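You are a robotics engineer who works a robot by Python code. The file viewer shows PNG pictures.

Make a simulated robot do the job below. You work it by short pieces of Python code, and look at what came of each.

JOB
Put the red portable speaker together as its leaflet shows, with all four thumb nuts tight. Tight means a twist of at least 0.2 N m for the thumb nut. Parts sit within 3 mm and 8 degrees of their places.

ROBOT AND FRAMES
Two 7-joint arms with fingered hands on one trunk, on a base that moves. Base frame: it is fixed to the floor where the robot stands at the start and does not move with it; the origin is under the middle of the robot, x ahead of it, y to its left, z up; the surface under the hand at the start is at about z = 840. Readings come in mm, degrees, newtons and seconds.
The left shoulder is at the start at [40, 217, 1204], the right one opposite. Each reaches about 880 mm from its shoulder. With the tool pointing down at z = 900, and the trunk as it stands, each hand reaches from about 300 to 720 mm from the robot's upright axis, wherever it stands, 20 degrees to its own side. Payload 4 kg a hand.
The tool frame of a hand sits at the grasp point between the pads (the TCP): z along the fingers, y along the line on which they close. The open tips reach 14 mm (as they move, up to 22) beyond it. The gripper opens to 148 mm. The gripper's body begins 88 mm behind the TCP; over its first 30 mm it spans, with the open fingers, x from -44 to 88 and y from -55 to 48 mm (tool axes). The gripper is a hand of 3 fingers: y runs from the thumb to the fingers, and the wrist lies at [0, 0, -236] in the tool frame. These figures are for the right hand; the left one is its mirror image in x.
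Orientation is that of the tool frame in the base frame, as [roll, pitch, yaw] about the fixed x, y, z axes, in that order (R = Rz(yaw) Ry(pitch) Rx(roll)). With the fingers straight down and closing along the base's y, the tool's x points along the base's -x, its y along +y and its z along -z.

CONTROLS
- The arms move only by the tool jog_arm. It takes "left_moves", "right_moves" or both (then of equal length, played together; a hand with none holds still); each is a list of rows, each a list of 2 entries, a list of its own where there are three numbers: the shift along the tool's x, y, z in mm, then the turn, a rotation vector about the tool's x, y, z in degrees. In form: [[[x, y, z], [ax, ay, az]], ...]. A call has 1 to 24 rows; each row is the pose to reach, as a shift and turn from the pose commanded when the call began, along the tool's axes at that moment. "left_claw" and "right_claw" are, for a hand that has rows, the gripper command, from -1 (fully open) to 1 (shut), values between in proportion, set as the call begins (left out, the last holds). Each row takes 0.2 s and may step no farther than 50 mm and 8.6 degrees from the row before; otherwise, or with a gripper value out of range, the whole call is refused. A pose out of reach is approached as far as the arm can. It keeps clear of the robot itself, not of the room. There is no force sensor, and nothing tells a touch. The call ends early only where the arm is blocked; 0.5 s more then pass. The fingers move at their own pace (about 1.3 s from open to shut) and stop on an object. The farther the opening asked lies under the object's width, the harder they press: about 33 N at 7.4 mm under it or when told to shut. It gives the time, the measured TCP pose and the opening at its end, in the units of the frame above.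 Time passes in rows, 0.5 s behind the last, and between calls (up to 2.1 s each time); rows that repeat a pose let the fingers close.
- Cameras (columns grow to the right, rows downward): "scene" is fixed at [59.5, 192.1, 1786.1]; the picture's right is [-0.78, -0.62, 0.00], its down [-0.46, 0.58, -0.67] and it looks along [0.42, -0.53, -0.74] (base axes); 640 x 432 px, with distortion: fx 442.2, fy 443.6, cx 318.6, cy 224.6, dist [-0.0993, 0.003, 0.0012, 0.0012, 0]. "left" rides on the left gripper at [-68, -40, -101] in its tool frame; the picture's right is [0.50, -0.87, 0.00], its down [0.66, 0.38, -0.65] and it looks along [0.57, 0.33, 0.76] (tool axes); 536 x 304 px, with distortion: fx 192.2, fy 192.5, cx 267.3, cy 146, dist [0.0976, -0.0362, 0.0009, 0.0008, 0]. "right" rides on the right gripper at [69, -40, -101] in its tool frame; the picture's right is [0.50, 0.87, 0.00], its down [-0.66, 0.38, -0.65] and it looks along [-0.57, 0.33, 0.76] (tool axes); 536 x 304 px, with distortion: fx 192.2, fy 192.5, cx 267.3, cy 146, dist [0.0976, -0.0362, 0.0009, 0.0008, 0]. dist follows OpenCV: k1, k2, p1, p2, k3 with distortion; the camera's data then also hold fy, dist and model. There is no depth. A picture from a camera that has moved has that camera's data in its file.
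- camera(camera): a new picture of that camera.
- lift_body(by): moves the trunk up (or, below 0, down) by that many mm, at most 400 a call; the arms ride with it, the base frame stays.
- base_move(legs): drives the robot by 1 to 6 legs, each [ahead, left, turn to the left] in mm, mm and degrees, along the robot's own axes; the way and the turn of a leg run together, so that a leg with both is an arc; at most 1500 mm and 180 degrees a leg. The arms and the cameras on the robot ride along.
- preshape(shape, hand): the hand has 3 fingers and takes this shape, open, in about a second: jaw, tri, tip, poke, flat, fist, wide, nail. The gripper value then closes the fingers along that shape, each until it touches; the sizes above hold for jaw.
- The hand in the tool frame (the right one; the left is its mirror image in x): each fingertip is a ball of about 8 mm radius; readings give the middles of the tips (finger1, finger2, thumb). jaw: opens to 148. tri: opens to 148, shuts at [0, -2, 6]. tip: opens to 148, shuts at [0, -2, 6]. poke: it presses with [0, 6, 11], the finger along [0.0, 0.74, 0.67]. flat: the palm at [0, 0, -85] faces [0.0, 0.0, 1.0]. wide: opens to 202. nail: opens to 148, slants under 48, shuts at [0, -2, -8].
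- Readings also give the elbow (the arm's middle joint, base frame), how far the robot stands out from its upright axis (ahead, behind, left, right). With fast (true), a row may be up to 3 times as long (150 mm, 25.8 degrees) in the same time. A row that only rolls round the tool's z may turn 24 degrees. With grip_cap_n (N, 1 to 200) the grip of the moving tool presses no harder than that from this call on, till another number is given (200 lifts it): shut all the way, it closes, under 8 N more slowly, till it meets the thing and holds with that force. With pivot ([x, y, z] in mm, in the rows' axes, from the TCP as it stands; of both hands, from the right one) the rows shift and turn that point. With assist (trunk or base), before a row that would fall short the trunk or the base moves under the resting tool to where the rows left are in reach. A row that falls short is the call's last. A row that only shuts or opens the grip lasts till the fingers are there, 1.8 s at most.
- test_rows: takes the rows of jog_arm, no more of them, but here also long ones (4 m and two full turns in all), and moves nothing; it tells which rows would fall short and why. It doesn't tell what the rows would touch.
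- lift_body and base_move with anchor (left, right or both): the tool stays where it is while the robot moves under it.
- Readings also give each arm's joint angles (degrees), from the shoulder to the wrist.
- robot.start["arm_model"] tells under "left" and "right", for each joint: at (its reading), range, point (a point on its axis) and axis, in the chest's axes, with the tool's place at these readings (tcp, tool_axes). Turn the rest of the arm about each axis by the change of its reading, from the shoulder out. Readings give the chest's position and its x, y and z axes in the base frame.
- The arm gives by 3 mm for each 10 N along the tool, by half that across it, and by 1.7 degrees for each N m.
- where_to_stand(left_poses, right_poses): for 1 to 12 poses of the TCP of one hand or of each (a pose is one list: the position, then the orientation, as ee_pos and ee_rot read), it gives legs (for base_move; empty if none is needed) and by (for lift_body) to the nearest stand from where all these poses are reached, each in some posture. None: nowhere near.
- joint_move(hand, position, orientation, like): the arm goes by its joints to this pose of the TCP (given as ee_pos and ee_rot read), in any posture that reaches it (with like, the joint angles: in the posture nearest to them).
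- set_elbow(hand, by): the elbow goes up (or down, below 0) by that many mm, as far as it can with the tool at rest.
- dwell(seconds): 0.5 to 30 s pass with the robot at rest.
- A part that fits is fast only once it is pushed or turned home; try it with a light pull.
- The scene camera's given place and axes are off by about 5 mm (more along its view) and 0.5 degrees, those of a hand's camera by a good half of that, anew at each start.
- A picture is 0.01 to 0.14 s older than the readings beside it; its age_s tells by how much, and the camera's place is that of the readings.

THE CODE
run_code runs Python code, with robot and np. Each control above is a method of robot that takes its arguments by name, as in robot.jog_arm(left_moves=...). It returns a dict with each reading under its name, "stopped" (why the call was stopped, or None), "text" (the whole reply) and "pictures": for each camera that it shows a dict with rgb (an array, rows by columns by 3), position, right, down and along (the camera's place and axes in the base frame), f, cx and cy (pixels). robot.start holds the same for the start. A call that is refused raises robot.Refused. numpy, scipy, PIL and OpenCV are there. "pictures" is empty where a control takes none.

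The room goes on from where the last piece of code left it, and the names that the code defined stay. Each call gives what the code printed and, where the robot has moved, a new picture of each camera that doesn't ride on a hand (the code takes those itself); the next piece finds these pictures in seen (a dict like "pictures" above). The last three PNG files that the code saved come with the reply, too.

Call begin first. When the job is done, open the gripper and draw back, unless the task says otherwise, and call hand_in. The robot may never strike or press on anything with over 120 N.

Request:
begin()

```text
The code runs in /workdir/runs/start0.
clock: 0.0
left_ee_pos: [451.0, -30.3, 1182.0]
left_ee_rot: [179.9, -0.1, -179.8]
left_opening: 147.9
left_shape: jaw
left_fingertips: [[-70.6, 41.3, 6.3], [71.0, 41.1, 6.4], [-0.1, -81.6, 6.3]]
left_joint angles: [117.8, 7.5, -89.9, 83.9, -103.0, 118.6, -52.0]
left_elbow: [363.9, 238.0, 1372.8]
right_ee_pos: [331.5, -411.9, 1188.6]
right_ee_rot: [179.9, 0.1, 179.8]
right_opening: 147.9
right_shape: jaw
right_fingertips: [[70.5, 40.5, 6.5], [-70.5, 41.5, 6.2], [-0.3, -82.1, 5.7]]
right_joint angles: [-5.6, 116.5, 27.3, 113.0, -98.3, 119.7, 82.2]
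right_elbow: [83.2, -536.8, 1375.0]
trunk travel left (down, up): [-375.0, 131.0]
robot x, y, heading: [-3.2, -4.4, 0.1]
stands out: [547.0, 276.0, 290.0, 619.0]
chest position: [4.5, -2.3, 1204.5]
chest axes: [[1.0, 0.0, -0.0037], [0.0, 1.0, 0.0019], [0.0037, -0.0019, 1.0]]
at 0 s; pictures: scene
```

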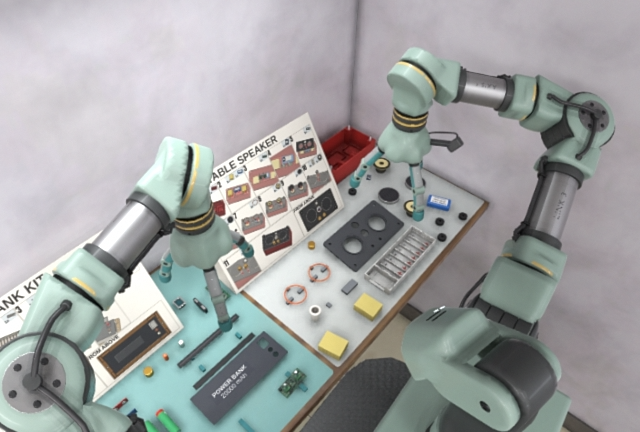

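```python
from PIL import Image
import cv2
print(robot.start.keys())
print(robot.start['arm_model'])
def save(p,name,scale=2):
    im=Image.fromarray(np.asarray(p['rgb']).astype(np.uint8))
    im=im.resize((int(im.width*scale),int(im.height*scale)),Image.LANCZOS)
    im.save(name)
for c in ['scene','left','right']:
    r=robot.camera(camera=c)
    p=r['pictures'][c]
    print({k:v for k,v in p.items() if k!='rgb'})
    save(p,c+'.png',2.5)
print(r['text'])
```

```text
dict_keys(['stopped', 'text', 'clock', 'left_ee_pos', 'left_ee_rot', 'left_opening', 'left_shape', 'left_fingertips', 'left_joint angles', 'left_elbow', 'right_ee_pos', 'right_ee_rot', 'right_opening', 'right_shape', 'right_fingertips', 'right_joint angles', 'right_elbow', 'trunk travel left (down, up)', 'robot x, y, heading', 'stands out', 'chest position', 'chest axes', 'pictures', 'arm_model'])
{'left': {'at': [117.81, 7.54, -89.88, 83.93, -103.04, 118.57, -51.96], 'range': [[-66.0, 170.0], [-23.0, 147.0], [-147.0, 147.0], [2.0, 144.0], [-164.0, 164.0], [-164.0, 164.0], [-172.0, 172.0]], 'point': [[35.6, 148.8, 0.7], [35.6, 218.9, 0.5], [131.5, 233.4, 51.5], [358.7, 237.3, 172.5], [402.9, 158.1, 196.3], [441.9, -25.5, 217.9], [442.2, -25.7, 162.9]], 'axis': [[0.0, -1.0, 0.0019], [-0.4697, 0.0017, 0.8828], [-0.8752, -0.1321, -0.4654], [0.47, -0.0038, -0.8827], [-0.2066, 0.9717, -0.1142], [0.5287, 0.6859, 0.5], [-0.0057, 0.0047, 1.0]], 'slides': [False, False, False, False, False, False, False], 'tcp': [443.2, -26.6, -17.8], 'tool_axes': [[-1.0, -0.003, -0.0057], [-0.0029, 1.0, -0.0047], [0.0057, -0.0047, -1.0]]}, 'right': {'at': [-5.57, 116.48, 27.31, 112.98, -98.28, 119.67, 82.2], 'range': [[-66.0, 170.0], [-23.0, 147.0], [-147.0, 147.0], [2.0, 144.0], [-164.0, 164.0], [-164.0, 164.0], [-172.0, 172.0]],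 'point': [[35.6, -144.1, 1.2], [35.6, -214.2, 1.4], [40.2, -312.2, 50.2], [78.6, -534.6, 173.9], [164.7, -509.2, 201.2], [322.1, -407.5, 225.0], [322.5, -407.7, 170.0]], 'axis': [[0.0, -1.0, 0.0019], [-0.9956, 0.0002, 0.0935], [0.0417, -0.8942, 0.4457], [-0.3824, 0.3978, 0.834], [0.8336, 0.538, 0.1256], [0.123, 0.8563, -0.5016], [0.0073, -0.0027, -1.0]], 'slides': [False, False, False, False, False, False, False], 'tcp': [323.8, -408.2, -10.7], 'tool_axes': [[-1.0, 0.0021, -0.0073], [0.0021, 1.0, -0.0026], [0.0073, -0.0027, -1.0]]}}
{'position': array([  59.5,  192.1, 1786.1]), 'right': array([-0.7848, -0.6197,  0.    ]), 'down': array([-0.4573,  0.5791, -0.6749]), 'along': array([ 0.4183, -0.5297, -0.7379]), 'f': 442.2, 'cx': 318.6, 'cy': 224.6, 'fy': 443.6, 'dist': array([-0.0993,  0.003 ,  0.0012,  0.0012,  0.    ]), 'model': 'radial', 'age_s': 0.027}
{'position': array([ 520.5,  -71.4, 1282.2]), 'right': array([-4.955e-01, -8.686e-01,  7.000e-04]), 'down': array([-0.6561,  0.3748,  0.6551]), 'along': array([-0.5693,  0.3242, -0.7555]), 'f': 192.2, 'cx': 267.3, 'cy': 146.0, 'fy': 192.5, 'dist': array([ 0.0976, -0.0362,  0.0009,  0.0008,  0.    ]), 'model': 'radial', 'age_s': 0.02}
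{'position': array([ 263.8, -452.2, 1287.5]), 'right': array([-4.979e-01,  8.673e-01,  3.000e-04]), 'down': array([0.6566, 0.3768, 0.6535]), 'along': array([ 0.5666,  0.3256, -0.757 ]), 'f': 192.2, 'cx': 267.3, 'cy': 146.0, 'fy': 192.5, 'dist': array([ 0.0976, -0.0362,  0.0009,  0.0008,  0.    ]), 'model': 'radial', 'age_s': 0.031}
taken
at 0 s; pictures: scene.png, left.png, right.png
```

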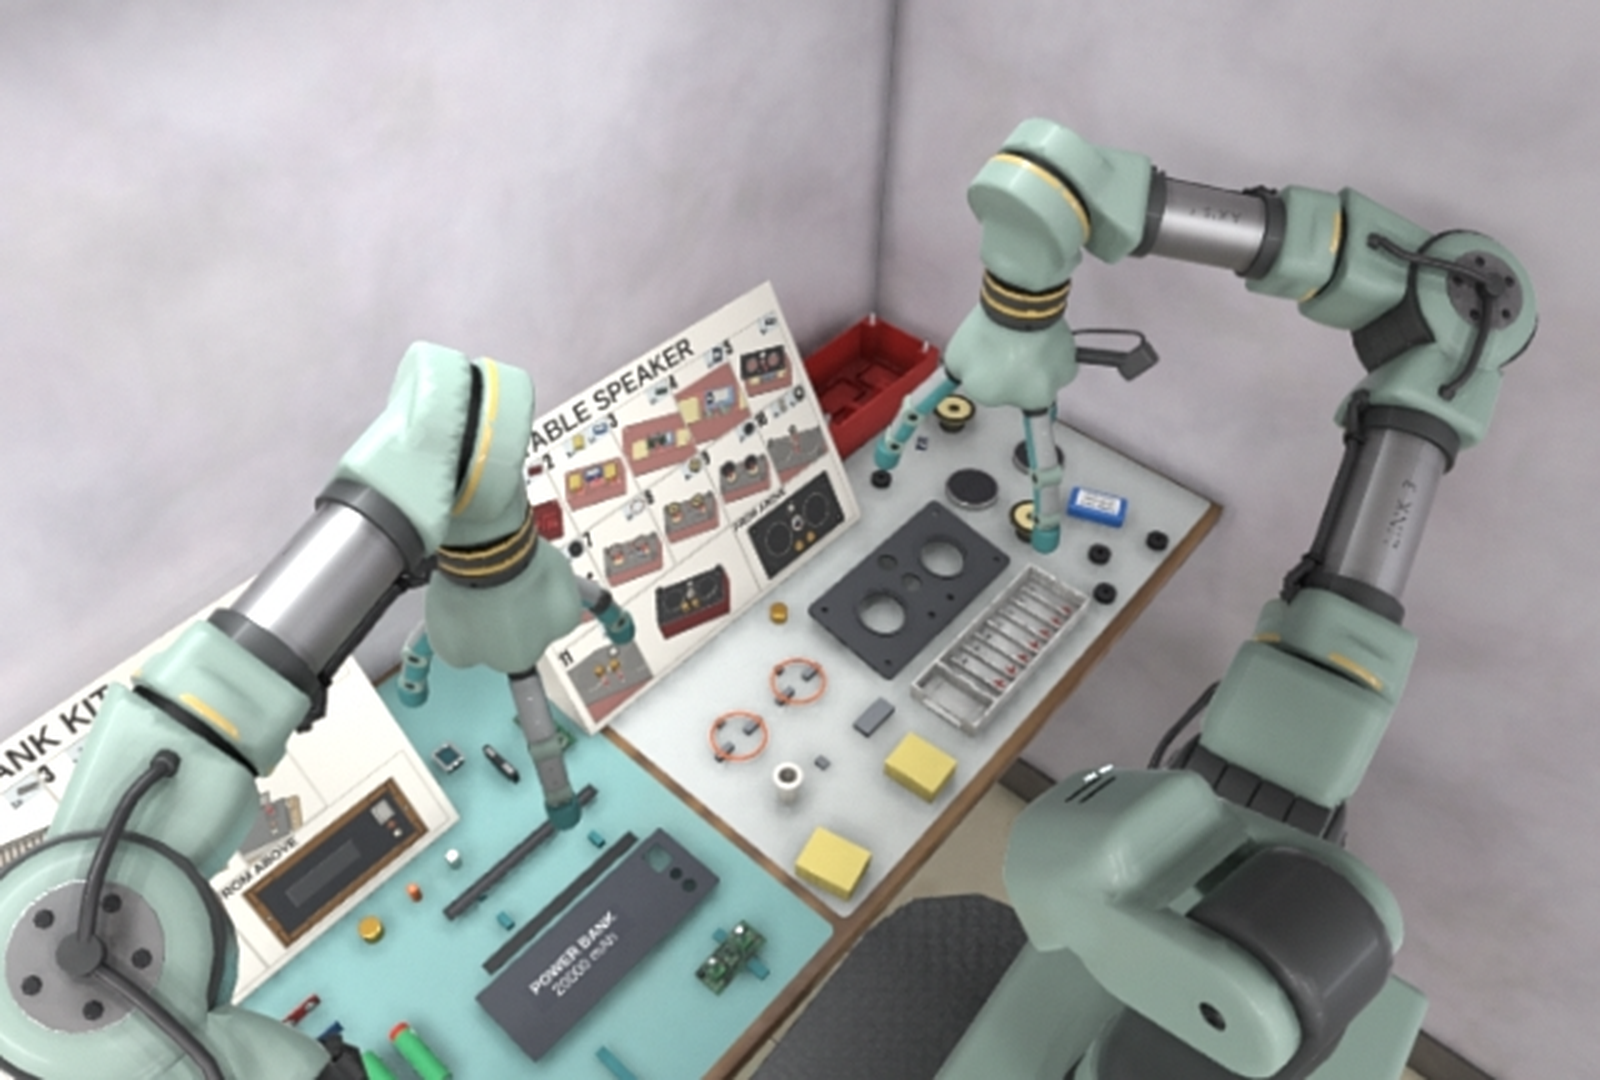

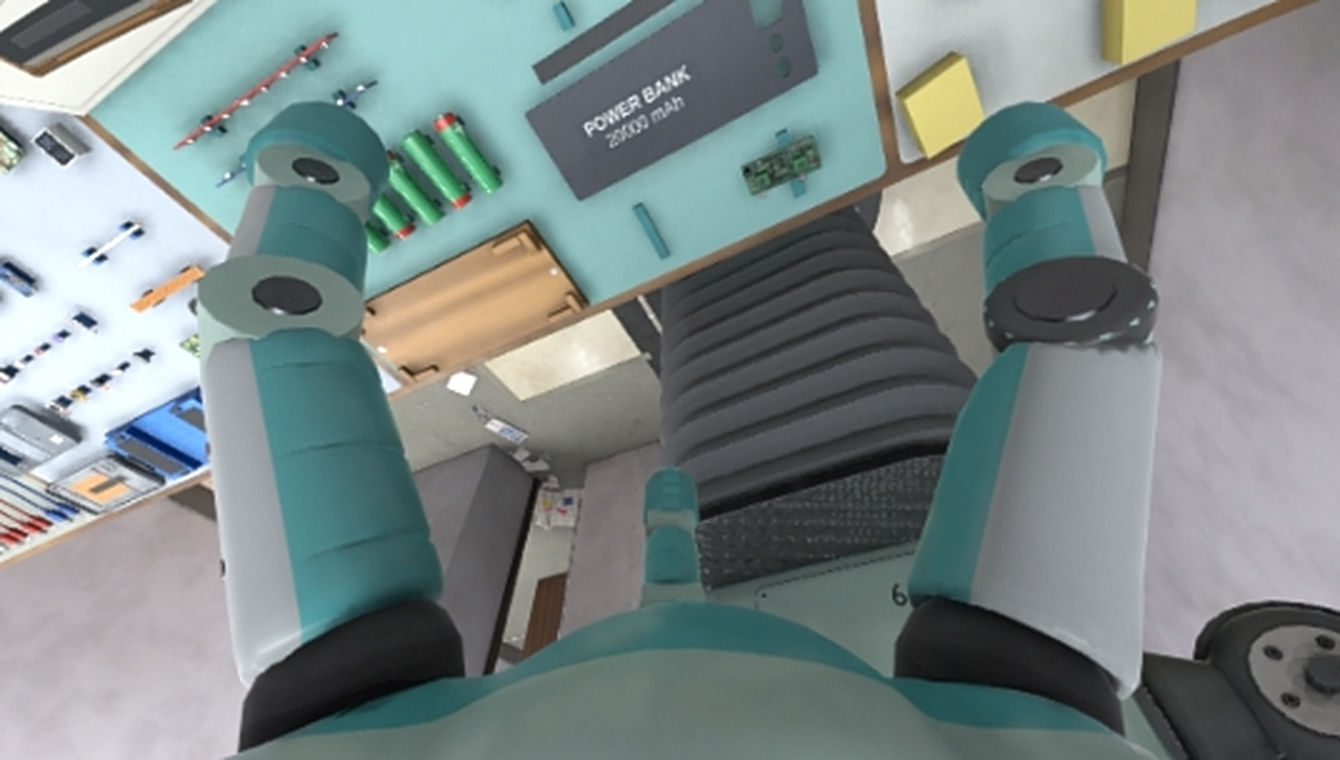

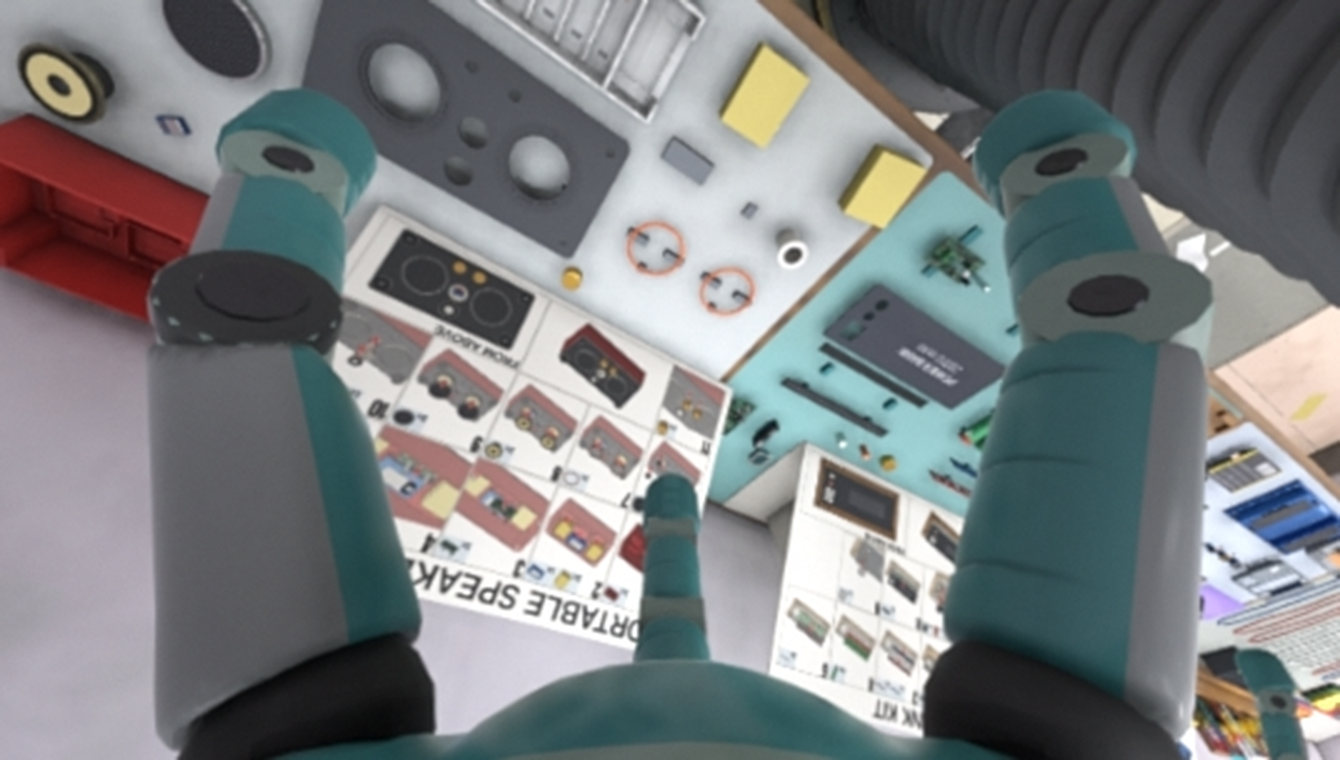

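```python
from scipy.spatial.transform import Rotation as Rot
np.set_printoptions(precision=1,suppress=True,linewidth=160)
def Rm(rpy): return Rot.from_euler('xyz',rpy,degrees=True).as_matrix()
def rpy(R): return Rot.from_matrix(R).as_euler('xyz',degrees=True)
def Kof(p): return np.array([[p['f'],0,p['cx']],[0,p.get('fy',p['f']),p['cy']],[0,0,1.]])
def Rc(p):
    M=np.array([p['right'],p['down'],p['along']]).T
    u,s,vt=np.linalg.svd(M); return u@vt
def ray(p,uv):
    n=cv2.undistortPointsIter(np.array(uv,float).reshape(-1,1,2),Kof(p),np.array(p['dist']),None,None,(3,100,1e-9)).reshape(-1,2)
    d=np.c_[n,np.ones(len(n))]@Rc(p).T
    return d/np.linalg.norm(d,axis=1,keepdims=True)
def onz(p,uv,z):
    d=ray(p,uv); o=np.array(p['position'])
    t=(z-o[2])/d[:,2]
    X=o+d*t[:,None]
    return X[0] if np.ndim(uv)==1 else X
def proj(p,X):
    X=np.array(X,float); one=X.ndim==1
    Xc=(X.reshape(-1,3)-p['position'])@Rc(p)
    uv,_=cv2.projectPoints(Xc,np.zeros(3),np.zeros(3),Kof(p),np.array(p['dist']))
    uv=uv.reshape(-1,2)
    return uv[0] if one else uv
def tri(obs):
    A=np.zeros((3,3));b=np.zeros(3)
    for p,uv in obs:
        d=ray(p,uv)[0];M=np.eye(3)-np.outer(d,d);A+=M;b+=M@p['position']
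    X=np.linalg.solve(A,b)
    return X,[float(np.round(np.linalg.norm(proj(p,X)-uv),1)) for p,uv in obs]
def cam(c): return robot.camera(camera=c)['pictures'][c]
S0=cam('scene');R0=cam('right');L0=cam('left')
def u(x,y,s=2.5): return np.array([(x+.5)/s-.5,(y+.5)/s-.5])
for n,a,b in [('knob',(779,610),(572,279)),('tube',(788,775),(792,255)),('ring1',(798,680),(655,248)),('ring2',(738,735),(726,291)),('hole1',(941,555),(402,80)),('hole2',(881,612),(538,166)),('driver',(955,408),(58,82)),('leafBL',(592,733),(727,383)),('leafBR',(858,515),(385,207)),('foam',(920,762),(768,92)),('foam2',(832,858),(886,185))]:
    print(n,tri([(S0,u(*a)),(R0,u(*b))]))
for n,a,z in [('table corner',(1222,508),840),('table back',(878,330),840),('table left',(838,925),840),('box1',(873,317),900),('box2',(926,343),900),('nut',(881,478),848),('nut',(1157,540),848),('batt',(1097,503),855)]:
    print(n,onz(S0,u(*a),z))
```

```text
knob (array([ 553.2, -410.2,  845.1]), [3.6, 3.8])
tube (array([ 404.8, -241. ,  874.6]), [3.4, 3.6])
ring1 (array([ 478.1, -350.4,  844.6]), [3.7, 3.9])
ring2 (array([ 484. , -259.5,  843.9]), [3.7, 3.5])
hole1 (array([ 454. , -588.9,  849.9]), [4.1, 6.4])
hole2 (array([ 461.2, -477.9,  847.7]), [3.9, 5.0])
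driver (array([ 603.8, -844.5,  823.3]), [2.6, 4.5])
leafBL (array([ 608.3, -172.8,  829.1]), [4.2, 3.3])
leafBR (array([ 578.8, -592.9,  832. ]), [3.5, 4.4])
foam (array([ 314.2, -339.2,  864.2]), [4.7, 7.1])
foam2 (array([ 320.9, -205.4,  860.9]), [4.9, 5.8])
table corner [ 241.2 -882.6  840. ]
table back [ 785.2 -915.   840. ]
table left [ 294.  -163.8  840. ]
box1 [ 762.  -865.1  900. ]
box2 [ 672.1 -860.9  900. ]
nut [ 597.2 -656.1  848. ]
nut [ 279.4 -773.2  848. ]
batt [ 363.  -776.9  855. ]
at 0 s; pictures: none, as the robot has not moved
```

```python
for n,a,z in [('skirt',(1000,782),0),('skirt',(1030,803),0),('skirt',(1420,1040),0),('skirt',(1470,1076),0)]:
    print(n,onz(S0,u(*a),z))
# leaflet top right corner: ray
d=ray(S0,u(770,281))[0]
for z in [1000,1050,1100,1150]: print(z,onz(S0,u(770,281),z))
print(tri([(S0,u(690,348)),(R0,u(330,555))]))
print(tri([(S0,u(540,440)),(R0,u(575,608))]))
ST={}
def upd(r):
    for k,v in r.items():
        if k not in('pictures',): ST[k]=v
    return r
upd(robot.start)
def pose(h): return np.array(ST[h+'_ee_pos'],float),Rm(ST[h+'_ee_rot'])
CMD={h:pose(h) for h in('left','right')}
def show(h='right'):
    print(f"t={ST['clock']} {h} pos",np.array(ST[h+'_ee_pos']),'rot',np.array(ST[h+'_ee_rot']),'open',ST[h+'_opening'],'q',np.array(ST[h+'_joint angles']).round(0),'elb',np.array(ST[h+'_elbow']).round(0),'stopped',ST.get('stopped'))
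def interp(p0,R0_,p1,R1,step=40,astep=8):
    rv=Rot.from_matrix(R0_.T@R1).as_rotvec()
    n=max(1,int(np.ceil(np.linalg.norm(p1-p0)/step-1e-6)),int(np.ceil(np.degrees(np.linalg.norm(rv))/astep-1e-6)))
    return [(p0+(p1-p0)*k/n,R0_@Rot.from_rotvec(rv*k/n).as_matrix()) for k in range(1,n+1)]
def rows_of(base,poses):
    p0,R0_=base
    return [[[float(x) for x in R0_.T@(p-p0)],[float(x) for x in np.degrees(Rot.from_matrix(R0_.T@R).as_rotvec())]] for p,R in poses]
def play(h,poses,claw=None,quiet=False,**kw):
    i=0
    while i<len(poses):
        ch=poses[i:i+24]
        # keep total turn under 170 deg per call
        while len(ch)>1 and np.degrees(np.linalg.norm(Rot.from_matrix(CMD[h][1].T@ch[-1][1]).as_rotvec()))>165: ch=ch[:-1]
        a={h+'_moves':rows_of(CMD[h],ch)}
        if claw is not None: a[h+'_claw']=float(claw)
        r=upd(robot.jog_arm(**a,**kw))
        i+=len(ch)
        if r['stopped']:
            print('STOPPED',r['stopped']); print(r['text'][:600]); CMD[h]=pose(h); show(h); return False
        CMD[h]=ch[-1]
    if not quiet: show(h)
    return True
def goto(h,p=None,R=None,step=40,astep=8,claw=None,quiet=False,hold=0,**kw):
    p0,R0_=CMD[h]
    p=p0 if p is None else np.array(p,float); R=R0_ if R is None else R
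    ps=interp(p0,R0_,p,R,step,astep)
    return play(h,ps+[ps[-1]]*hold,claw,quiet,**kw)
def test(h,poses):
    r=robot.test_rows(**{h+'_moves':rows_of(CMD[h],poses)}); print(r['text']); return r
def sync(h): CMD[h]=pose(h)
def down(yaw): return Rm([180,0,yaw])
CAMP={'right':np.array([69,-40,-101.]),'left':np.array([-68,-40,-101.])}
CAMR={'right':pose('right')[1].T@Rc(R0),'left':pose('left')[1].T@Rc(L0)}
print(np.array2string(CAMR['right'],precision=4),pose('right')[1].T@(R0['position']-pose('right')[0]))
print(np.array2string(CAMR['left'],precision=4),pose('left')[1].T@(L0['position']-pose('left')[0]))
```

```text
skirt [ 432.8 -890.1    0. ]
skirt [ 365.5 -885.9    0. ]
skirt [-376.7 -893.7    0. ]
skirt [-466.8 -885.1    0. ]
1000 [ 830.6 -728.6 1000. ]
1050 [ 781.6 -670.  1050. ]
1100 [ 732.5 -611.5 1100. ]
1150 [ 683.5 -552.9 1150. ]
(array([ 754.9, -501.5, 1066.4]), [1.0, 1.7])
(array([ 753. , -283.9, 1075.7]), [2.2, 2.4])
[[ 0.5009 -0.6564 -0.5641]
 [ 0.8655  0.3802  0.3262]
 [ 0.0003 -0.6516  0.7585]] [ 67.4 -40.4 -99.1]
[[ 0.4985  0.6559  0.5668]
 [-0.8669  0.3782  0.3248]
 [-0.0013 -0.6533  0.7571]] [ -69.2  -41.2 -100.4]
at 0 s; pictures: none, as the robot has not moved
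```

```python
def tool_for_cam(h,cpos,along,downv):
    a=np.array(along,float);a/=np.linalg.norm(a)
    d=np.array(downv,float);d-=a*(d@a);d/=np.linalg.norm(d)
    r=np.cross(d,a)
    R=np.array([r,d,a]).T@CAMR[h].T
    return np.array(cpos,float)-R@CAMP[h],R
p,R=tool_for_cam('right',[455,-390,1110],[0.82,0,-0.575],[0.575,0,0.82])
print(p,rpy(R))
test('right',interp(*CMD['right'],p,R))
```

```text
[ 557.2 -389.9 1031.8] [172.7  12.3 149.2]
every row is in reach
right fingertips at the last pose, as now bent (base frame): [[518.0, -319.0, 1017.0], [638.0, -390.0, 1047.0], [519.0, -461.0, 1017.0]]
at 0 s; pictures: scene
```

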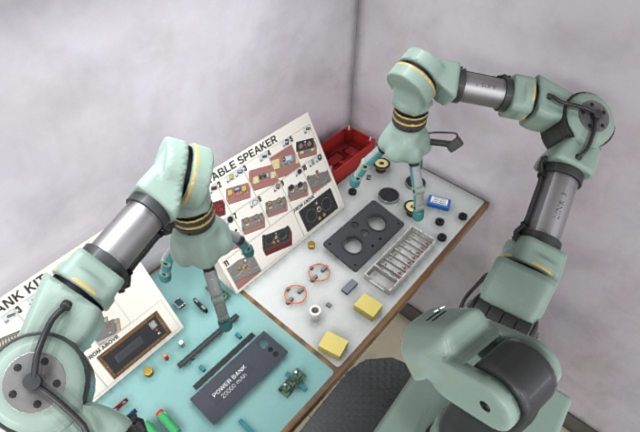

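```python
goto('left',[420,220,1200],down(-150))
goto('right',p,R)
R1=cam('right');S1=cam('scene')
def saverot(p,name,scale=2.5):
    im=Image.fromarray(np.asarray(p['rgb']).astype(np.uint8)[::-1,::-1])
    im.resize((int(im.width*scale),int(im.height*scale)),Image.LANCZOS).save(name)
save(R1,'r.png',3);save(S1,'s.png',2.5)
```

```text
t=2.7 left pos [ 417.3  219.7 1200.1] rot [-179.8    0.  -150. ] open 147.9 q [ 126.   44.  -95.  106. -105.  127.  -42.] elb [ 271.  451. 1368.] stopped None
t=5.4 right pos [ 556.  -390.3 1031.8] rot [172.5  12.1 149. ] open 147.9 q [-53. 127.  43.  93. -96.  72. 132.] elb [ 243. -494. 1331.] stopped None
at 5 s; pictures: scene, r.png, s.png
```

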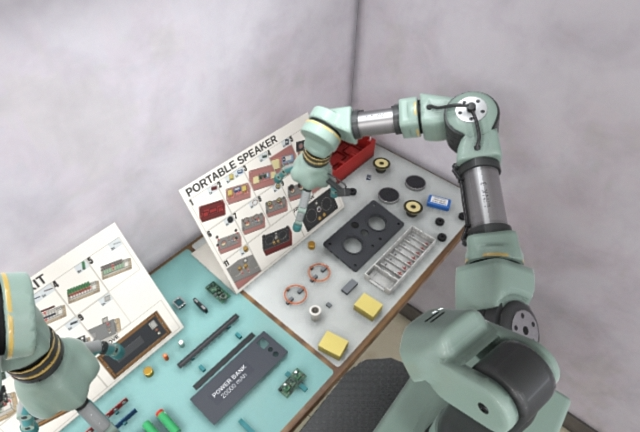

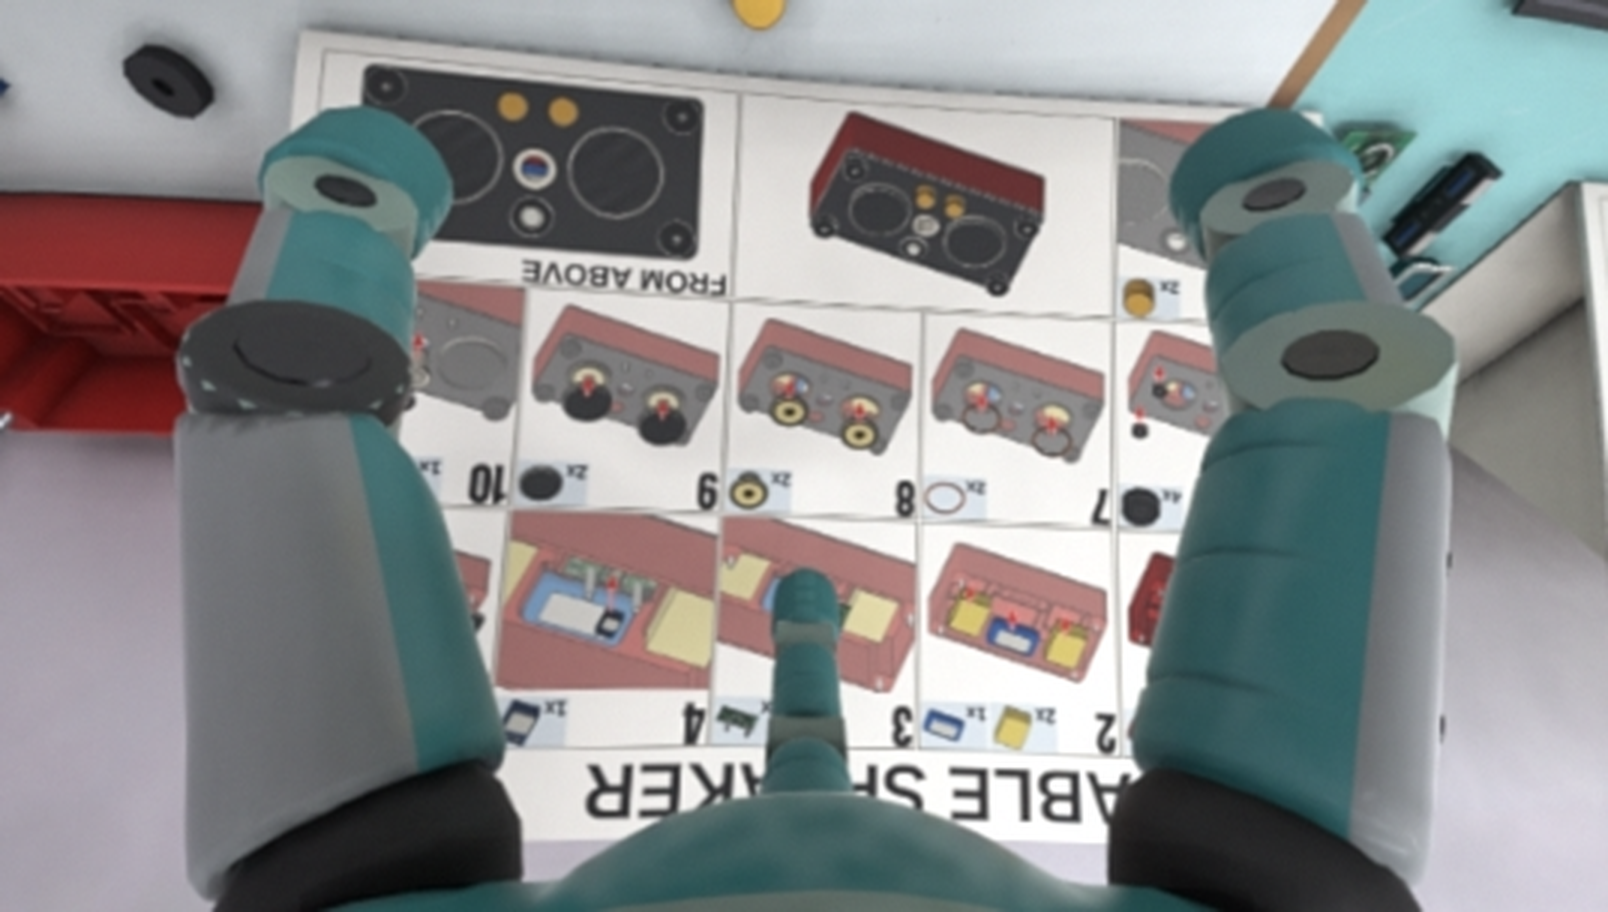

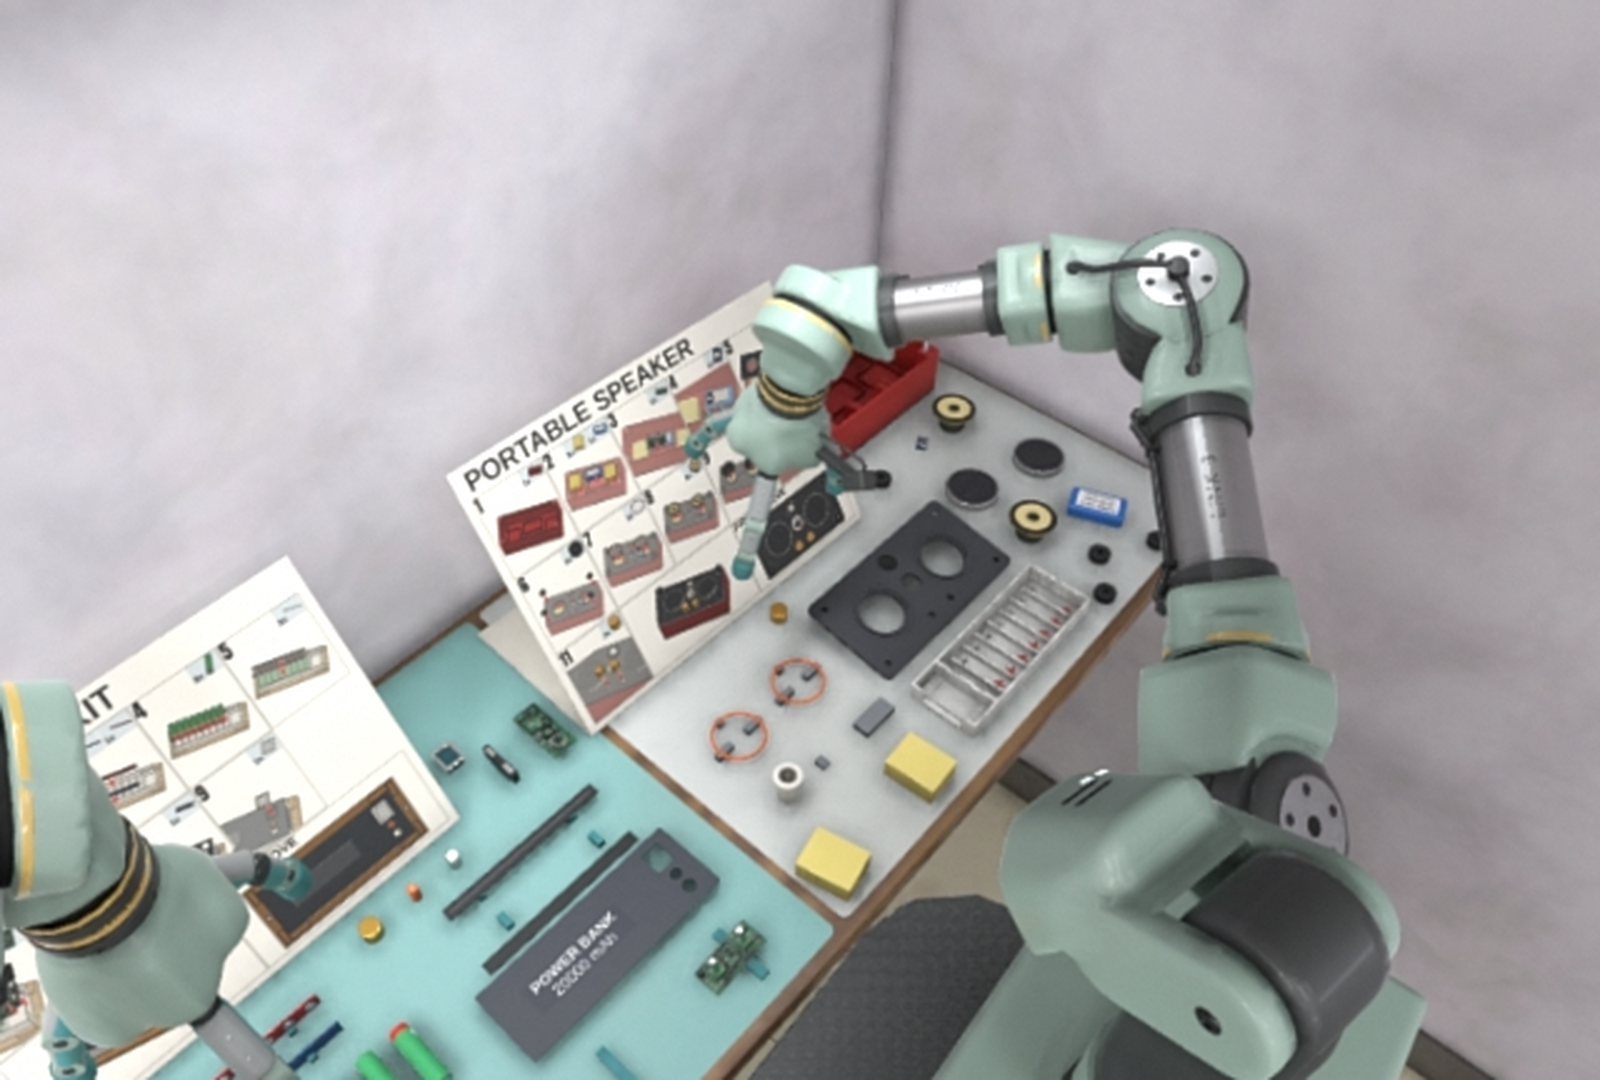

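```python
from scipy.optimize import least_squares
def leafpts(x):
    o=np.array([x[0],x[1],x[6]]);yaw,tilt,W,H=np.radians(x[2]),np.radians(x[3]),x[4],x[5]
    ex=np.array([np.sin(yaw),-np.cos(yaw),0]);fw=np.array([np.cos(yaw),np.sin(yaw),0])
    ey=fw*np.cos(tilt)+np.array([0,0,np.sin(tilt)])
    return o,ex,ey,np.array([o,o+W*ex,o+H*ey,o+W*ex+H*ey])
def res(x):
    o,ex,ey,P=leafpts(x)
    return np.r_[(proj(S1,P)-np.array([u(592,735),u(860,515),u(447,475),u(770,281)])).ravel(),proj(R1,P[1])-u(301,33,3),proj(R1,P[0])-u(1322,112,3),(x[6]-841)/3]
f=least_squares(res,[600,-170,-4,55,420,300,841]);print(f.x,f.fun)
LO,LX,LY,P=leafpts(f.x);print(P);LN=np.cross(LX,LY);print(LN*100)
def ortho(p,o,ex,ey,x0,x1,y0,y1,s=4,interp_=cv2.INTER_CUBIC):
    xs=np.arange(x0,x1,1/s);ys=np.arange(y1,y0,-1/s)
    X,Y=np.meshgrid(xs,ys)
    P=np.array(o)+X[...,None]*np.array(ex)+Y[...,None]*np.array(ey)
    Xc=(P-p['position'])@Rc(p)
    z=np.maximum(Xc[...,2],1e-3);a=Xc[...,0]/z;b=Xc[...,1]/z;r2=a*a+b*b
    k1,k2,p1,p2,k3=p['dist'];q=1+k1*r2+k2*r2*r2
    U=p['f']*(a*q+2*p1*a*b+p2*(r2+2*a*a))+p['cx'];V=p['fy']*(b*q+p1*(r2+2*b*b)+2*p2*a*b)+p['cy']
    bad=(r2>2.9)|(Xc[...,2]<1);U[bad]=-10;V[bad]=-10
    return cv2.remap(np.asarray(p['rgb']).astype(np.uint8),U.astype(np.float32),V.astype(np.float32),interp_)
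Image.fromarray(ortho(R1,LO,LX,LY,-10,440,-10,320,3)).save('a.png')
Image.fromarray(ortho(S1,LO,LX,LY,-10,440,-10,320,3)).save('b.png')
```

```text
[ 593.  -165.5   -4.5   58.8  420.7  312.6  845.3] [ 3.9  4.2  4.8  4.1 -0.1  0.3 -0.  -0.3  0.2  1.8 -0.1  2.5  1.4]
[[ 593.  -165.5  845.3]
 [ 559.8 -584.9  845.3]
 [ 754.2 -178.3 1112.7]
 [ 721.  -597.7 1112.7]]
[-85.3   6.8  51.8]
at 5 s; pictures: a.png, b.png
```

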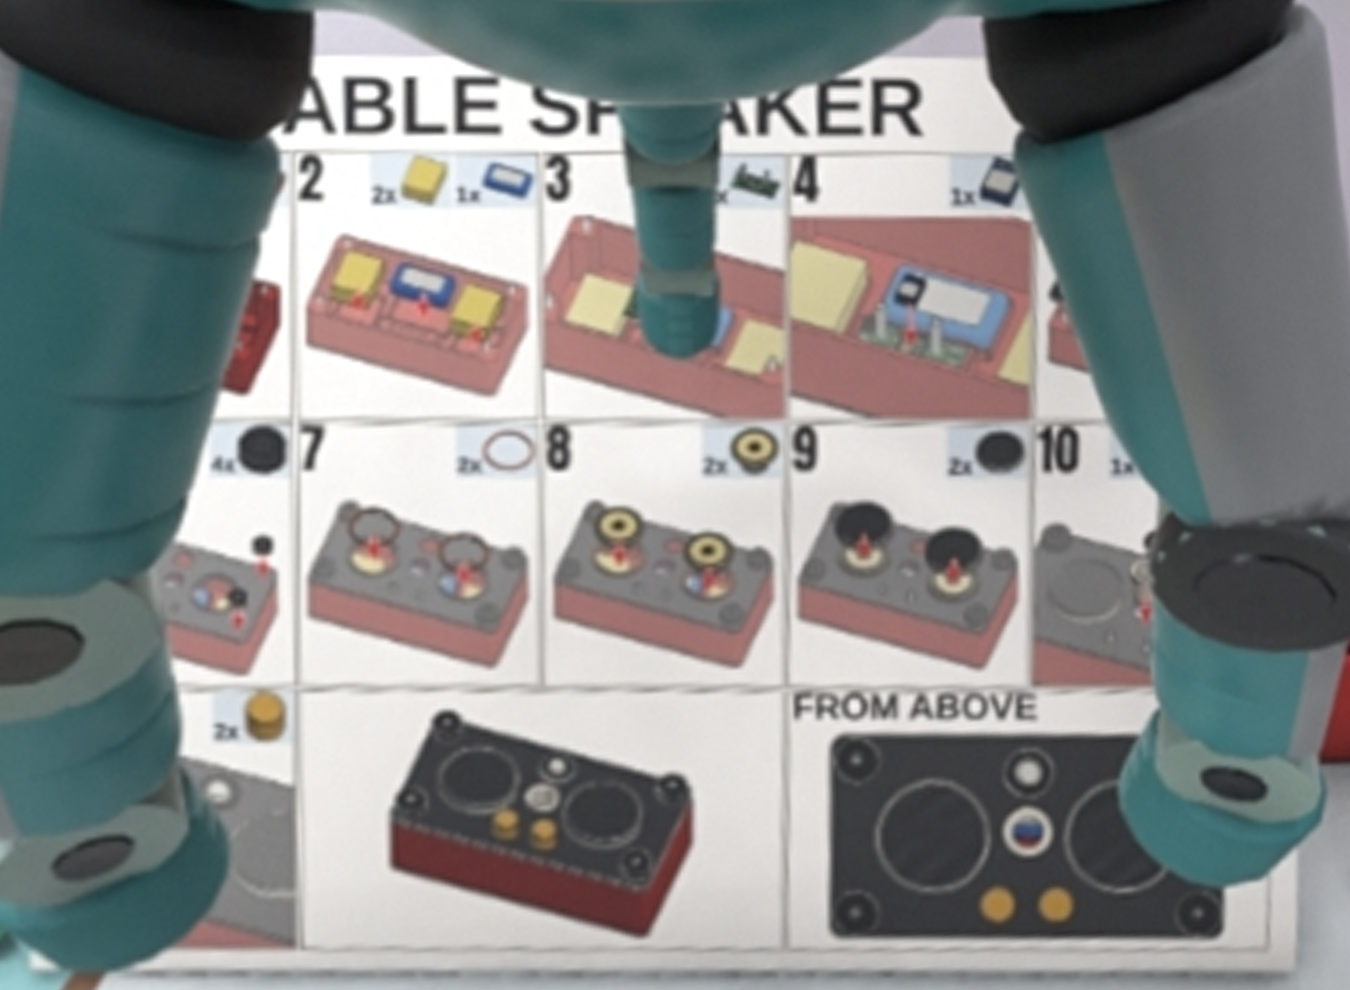

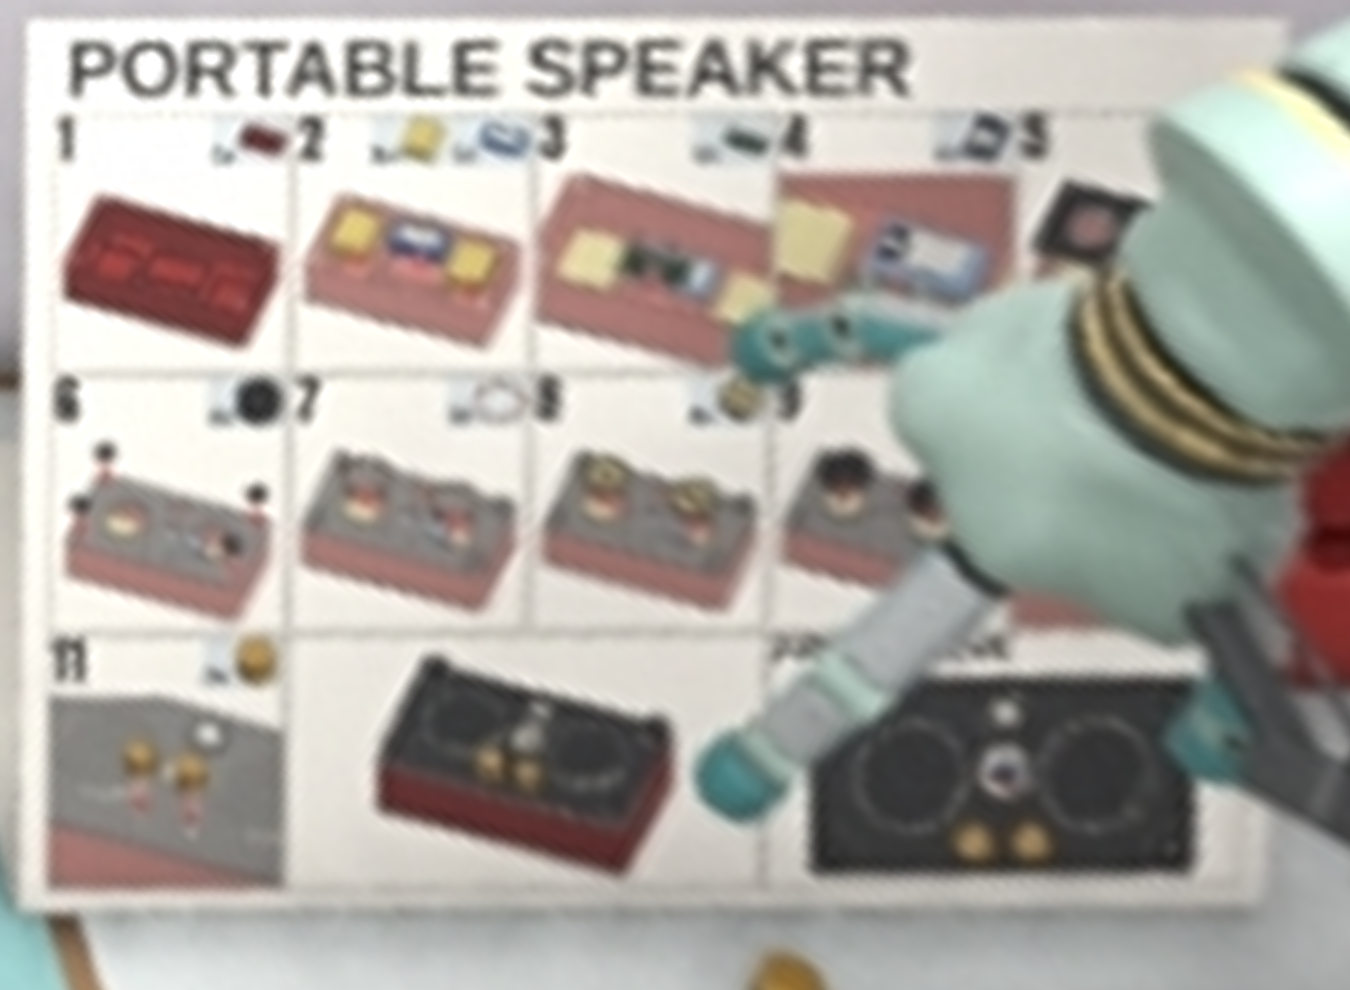

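```python
PICS=[]
def shot(h='right',tag=''):
    r=upd(robot.camera(camera=h));p=dict(r['pictures'][h])
    if h!='scene':
        p['tp'],p['tR']=pose(h);p['tips']=np.array(ST[h+'_fingertips']);p['opening']=ST[h+'_opening']
    p['h']=h;p['tag']=tag;p['id']=len(PICS);PICS.append(p);return p
a=shot()
print(a['tp'],a['tR'].T@(a['position']-a['tp']),R1['position'],a['position'])
print(np.array2string(a['tR'].T@Rc(a),precision=4))
p0,Rr=CMD['right']
V=[a]
for d in [(0,80,0),(-30,80,50),(-30,-70,50),(0,-70,0)]:
    goto('right',p0+np.array(d),Rr);a=shot();V.append(a)
    print(a['tR'].T@(a['position']-a['tp']))
ims=[ortho(v,LO,LX,LY,-10,440,-10,320,1.7) for v in V[1:]]
Image.fromarray(np.vstack([np.hstack(ims[:2]),np.hstack(ims[2:])])).save('a.png')
```

```text
[ 556.  -390.3 1031.8] [  68.5  -39.7 -100.5] [ 454.6 -390.6 1109.8] [ 454.6 -390.6 1109.8]
[[ 0.501  -0.6542 -0.5665]
 [ 0.8654  0.3803  0.3262]
 [ 0.0021 -0.6537  0.7567]]
t=6.4 right pos [ 556.2 -309.4 1030. ] rot [172.9  12.3 149. ] open 147.9 q [-55. 134.  46. 100. -99.  71. 146.] elb [ 272. -465. 1344.] stopped None
[  69.2  -40.6 -100.8]
t=7.4 right pos [ 526.9 -311.  1081.7] rot [172.6  12.3 149.1] open 147.9 q [-46. 132.  46. 104. -97.  78. 144.] elb [ 242. -475. 1367.] stopped None
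[  70.1  -40.4 -101.8]
t=9.0 right pos [ 527.1 -458.5 1081.7] rot [172.6  12.2 149.1] open 147.9 q [-42. 121.  39.  90. -96.  82. 116.] elb [ 195. -522. 1337.] stopped None
[  66.7  -40.6 -101.4]
t=10.0 right pos [ 556.3 -460.3 1032.4] rot [172.7  12.1 149. ] open 147.9 q [-53. 123.  42.  85. -94.  74. 118.] elb [ 225. -512. 1319.] stopped None
[  69.9  -38.3 -100.9]
at 10 s; pictures: scene, a.png
```

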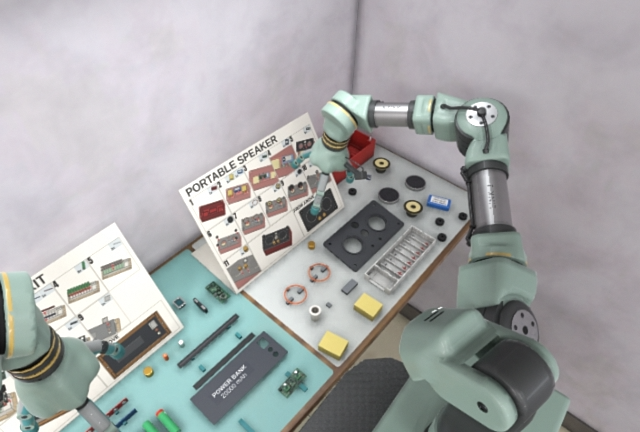

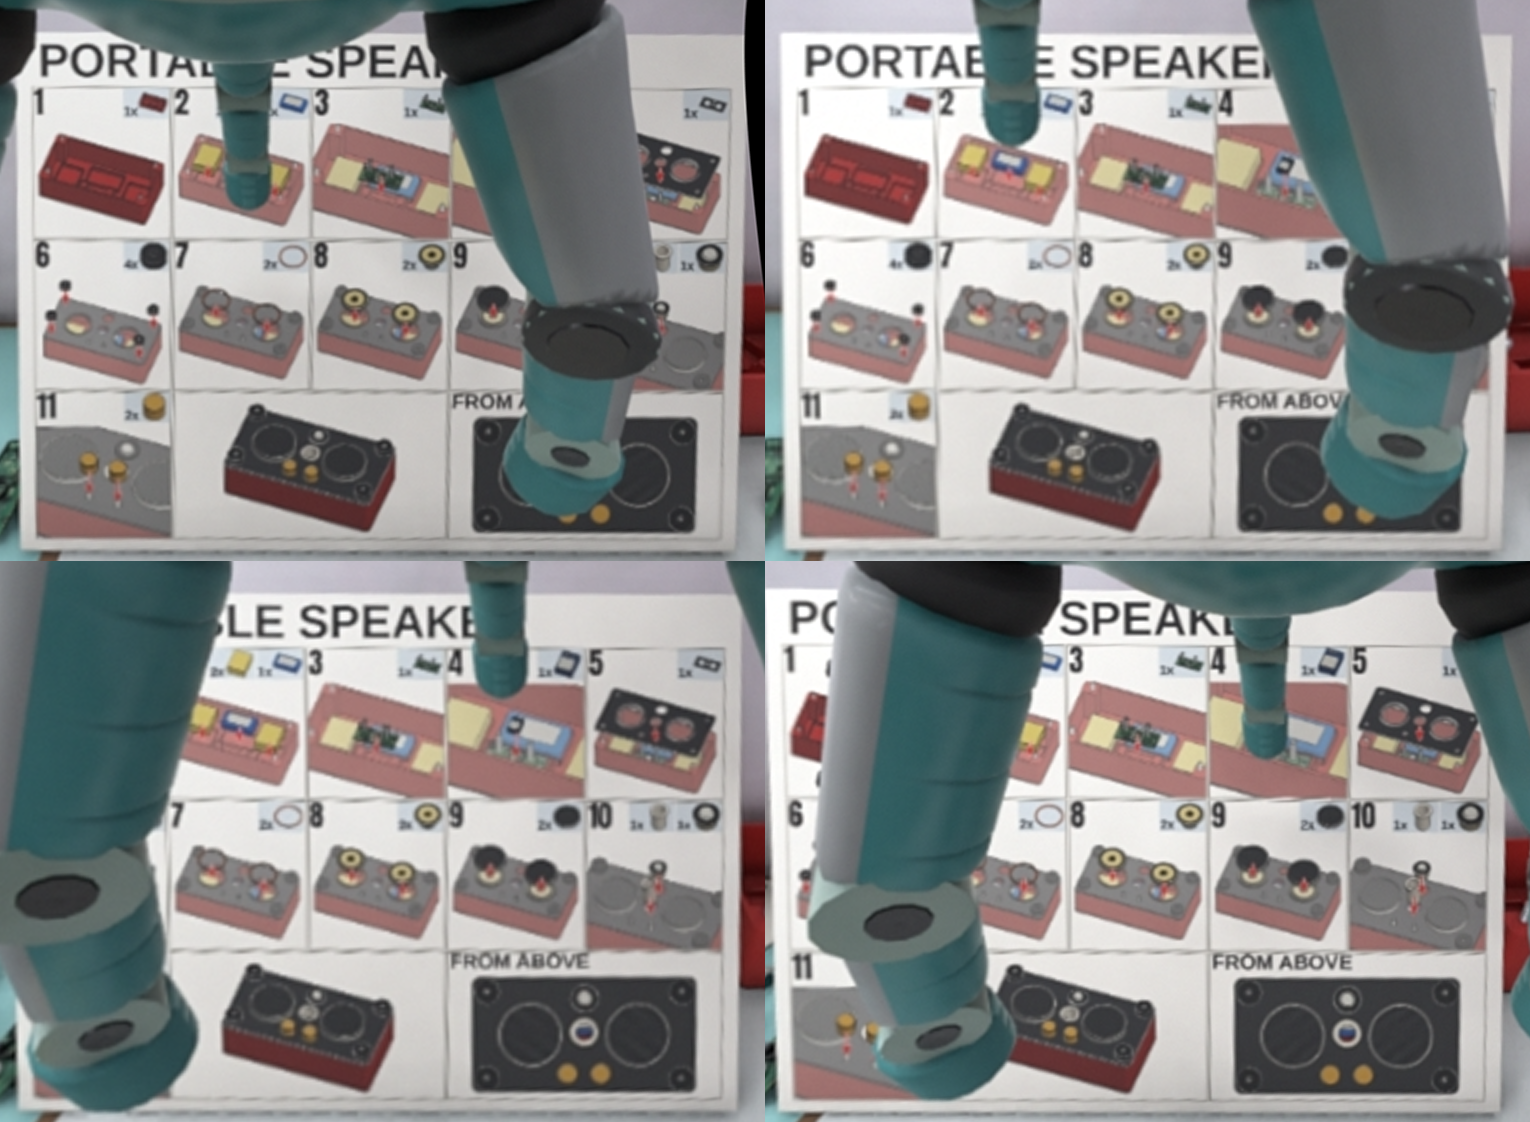

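```python
# refine plane with patch matches between views
def maskhand(p):
    return HANDMASK
Hm=np.zeros((304,536),np.uint8)
for poly in [[(255,95),(460,95),(460,400),(530,780),(530,912),(150,912),(160,300)],[(1160,100),(1370,100),(1470,330),(1470,912),(1100,912),(1130,600)],[(755,555),(855,555),(865,780),(1120,860),(1120,912),(500,912),(500,860),(750,780)]]:
    cv2.fillPoly(Hm,[(np.array(poly)/3).astype(np.int32)],255)
def omask(p,*a):
    q=dict(p);q['rgb']=np.repeat((255-Hm)[...,None],3,2)
    return ortho(q,*a,interp_=cv2.INTER_NEAREST)[...,0]>128
def matches(views,o,ex,ey,x0,x1,y0,y1,s=2,half=12,srch=8,grid=15,ref=0,thr=0.85):
    G=[cv2.cvtColor(ortho(v,o,ex,ey,x0,x1,y0,y1,s),cv2.COLOR_RGB2GRAY).astype(np.float32) for v in views]
    M=[omask(v,o,ex,ey,x0,x1,y0,y1,s) for v in views]
    H,W=G[0].shape;h=int(half*s);m=int(srch*s);tracks=[]
    for cy in range(h+m,H-h-m,int(grid*s)):
        for cx in range(h+m,W-h-m,int(grid*s)):
            ok=[i for i in range(len(views)) if M[i][cy-h-m//2:cy+h+m//2+1,cx-h-m//2:cx+h+m//2+1].all()]
            if len(ok)<2: continue
            r0=ok[0];T=G[r0][cy-h:cy+h+1,cx-h:cx+h+1]
            gx=cv2.Sobel(T,cv2.CV_32F,1,0);gy=cv2.Sobel(T,cv2.CV_32F,0,1)
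            ev=np.linalg.eigvalsh(np.array([[(gx*gx).mean(),(gx*gy).mean()],[(gx*gy).mean(),(gy*gy).mean()]]))
            if ev[0]<300: continue
            def W3(px,py): return np.array(o)+(x0+px/s)*np.array(ex)+(y1-py/s)*np.array(ey)
            tr=[(views[r0]['id'],proj(views[r0],W3(cx,cy)))]
            for i in ok[1:]:
                C=cv2.matchTemplate(G[i][cy-h-m:cy+h+m+1,cx-h-m:cx+h+m+1],T,cv2.TM_CCOEFF_NORMED)
                j,k=np.unravel_index(C.argmax(),C.shape)
                if C[j,k]<thr or j in(0,2*m) or k in(0,2*m): continue
                dy=(C[j-1,k]-C[j+1,k])/(2*(C[j-1,k]-2*C[j,k]+C[j+1,k]));dx=(C[j,k-1]-C[j,k+1])/(2*(C[j,k-1]-2*C[j,k]+C[j,k+1]))
                tr.append((views[i]['id'],proj(views[i],W3(cx+k-m+dx,cy+j-m+dy))))
            if len(tr)>=2: tracks.append(tr)
    return tracks
TR=matches(V,LO,LX,LY,0,420,0,300)
X=[];E=[]
for t in TR:
    if len(t)>=4:
        x,e=tri([(PICS[i],uv) for i,uv in t]);X.append(x);E.append(max(e))
X=np.array(X);print(len(X),np.percentile(E,[50,90]))
c=X.mean(0);n=np.linalg.svd(X-c)[2][2];n*=np.sign(n@LN);print(c,n*100,np.std((X-c)@n),(c-LO)@LN)
```

```text
98 [0.8 1. ]
[ 639.7 -378.2  959.2] [-86.4   6.4  49.9] 0.4443023698501479 4.723752035264195
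at 10 s; pictures: none, as the robot has not moved
```

```python
LO=LO+n*((c-LO)@n);LX=LX-n*(LX@n);LX/=np.linalg.norm(LX);LN=n;LY=np.cross(LN,LX)
def leafpose(x,y,gap):
    z=-LN
    # camera side direction (0.866,-0.5) in tool -> -LY
    a=-LY;b=np.cross(z,a)
    ex=0.866*a+0.5*b;ey=np.cross(z,ex)
    return LO+x*LX+y*LY+LN*(gap+14),np.array([ex,ey,z]).T
pp,RR=leafpose(212,250,25);print(pp,rpy(RR),RR@CAMP['right'])
ps=interp(*CMD['right'],*leafpose(300,250,90))+interp(*leafpose(300,250,90),*leafpose(376,250,25))+interp(*leafpose(376,250,25),*leafpose(48,250,25))
print(len(ps));test('right',ps[:24])
```

```text
[ 665.2 -384.1 1082.3] [138.9  48.5 126.4] [-127.     9.5  -18.7]
18
every row is in reach
right fingertips at the last pose, as now bent (base frame): [[667.0, -148.0, 1045.0], [723.0, -223.0, 1151.0], [656.0, -290.0, 1045.0]]
at 10 s; pictures: scene
```

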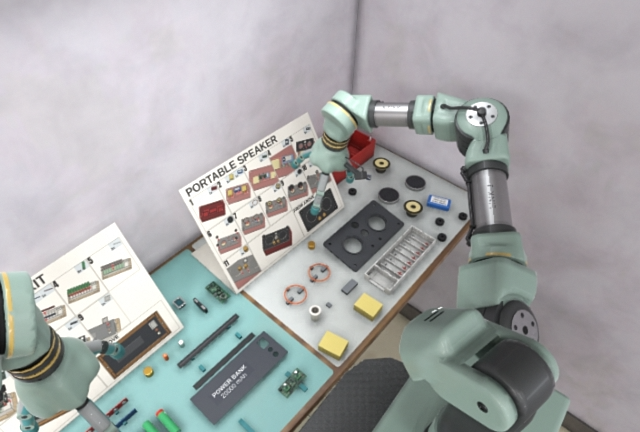

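```python
goto('right',*leafpose(300,250,90))
row1=[]
for i in [4,3,2,1,0]:
    x=48+82*i
    goto('right',*leafpose(x,245,22),quiet=True);row1.append((x,shot(tag='leaf')))
show()
ims=[ortho(v,LO,LX,LY,x-45,x+45,176,272,7) for x,v in row1[::-1]]
Image.fromarray(np.hstack(ims[:2])).save('a.png');Image.fromarray(np.hstack(ims[2:4])).save('b.png');Image.fromarray(ims[4]).save('c.png')
```

```text
t=11.7 right pos [ 602.7 -466.6 1114.4] rot [139.3  48.4 126.8] open 147.9 q [ -49.  105.   47.  109. -144.   46.  169.] elb [ 140. -562. 1264.] stopped None
t=15.7 right pos [ 660.4 -448.6 1082.3] rot [141.   47.7 129.1] open 147.9 q [ -65.  114.   56.   99. -144.   41.  173.] elb [ 201. -540. 1261.] stopped None
at 16 s; pictures: scene, a.png, b.png, c.png
```

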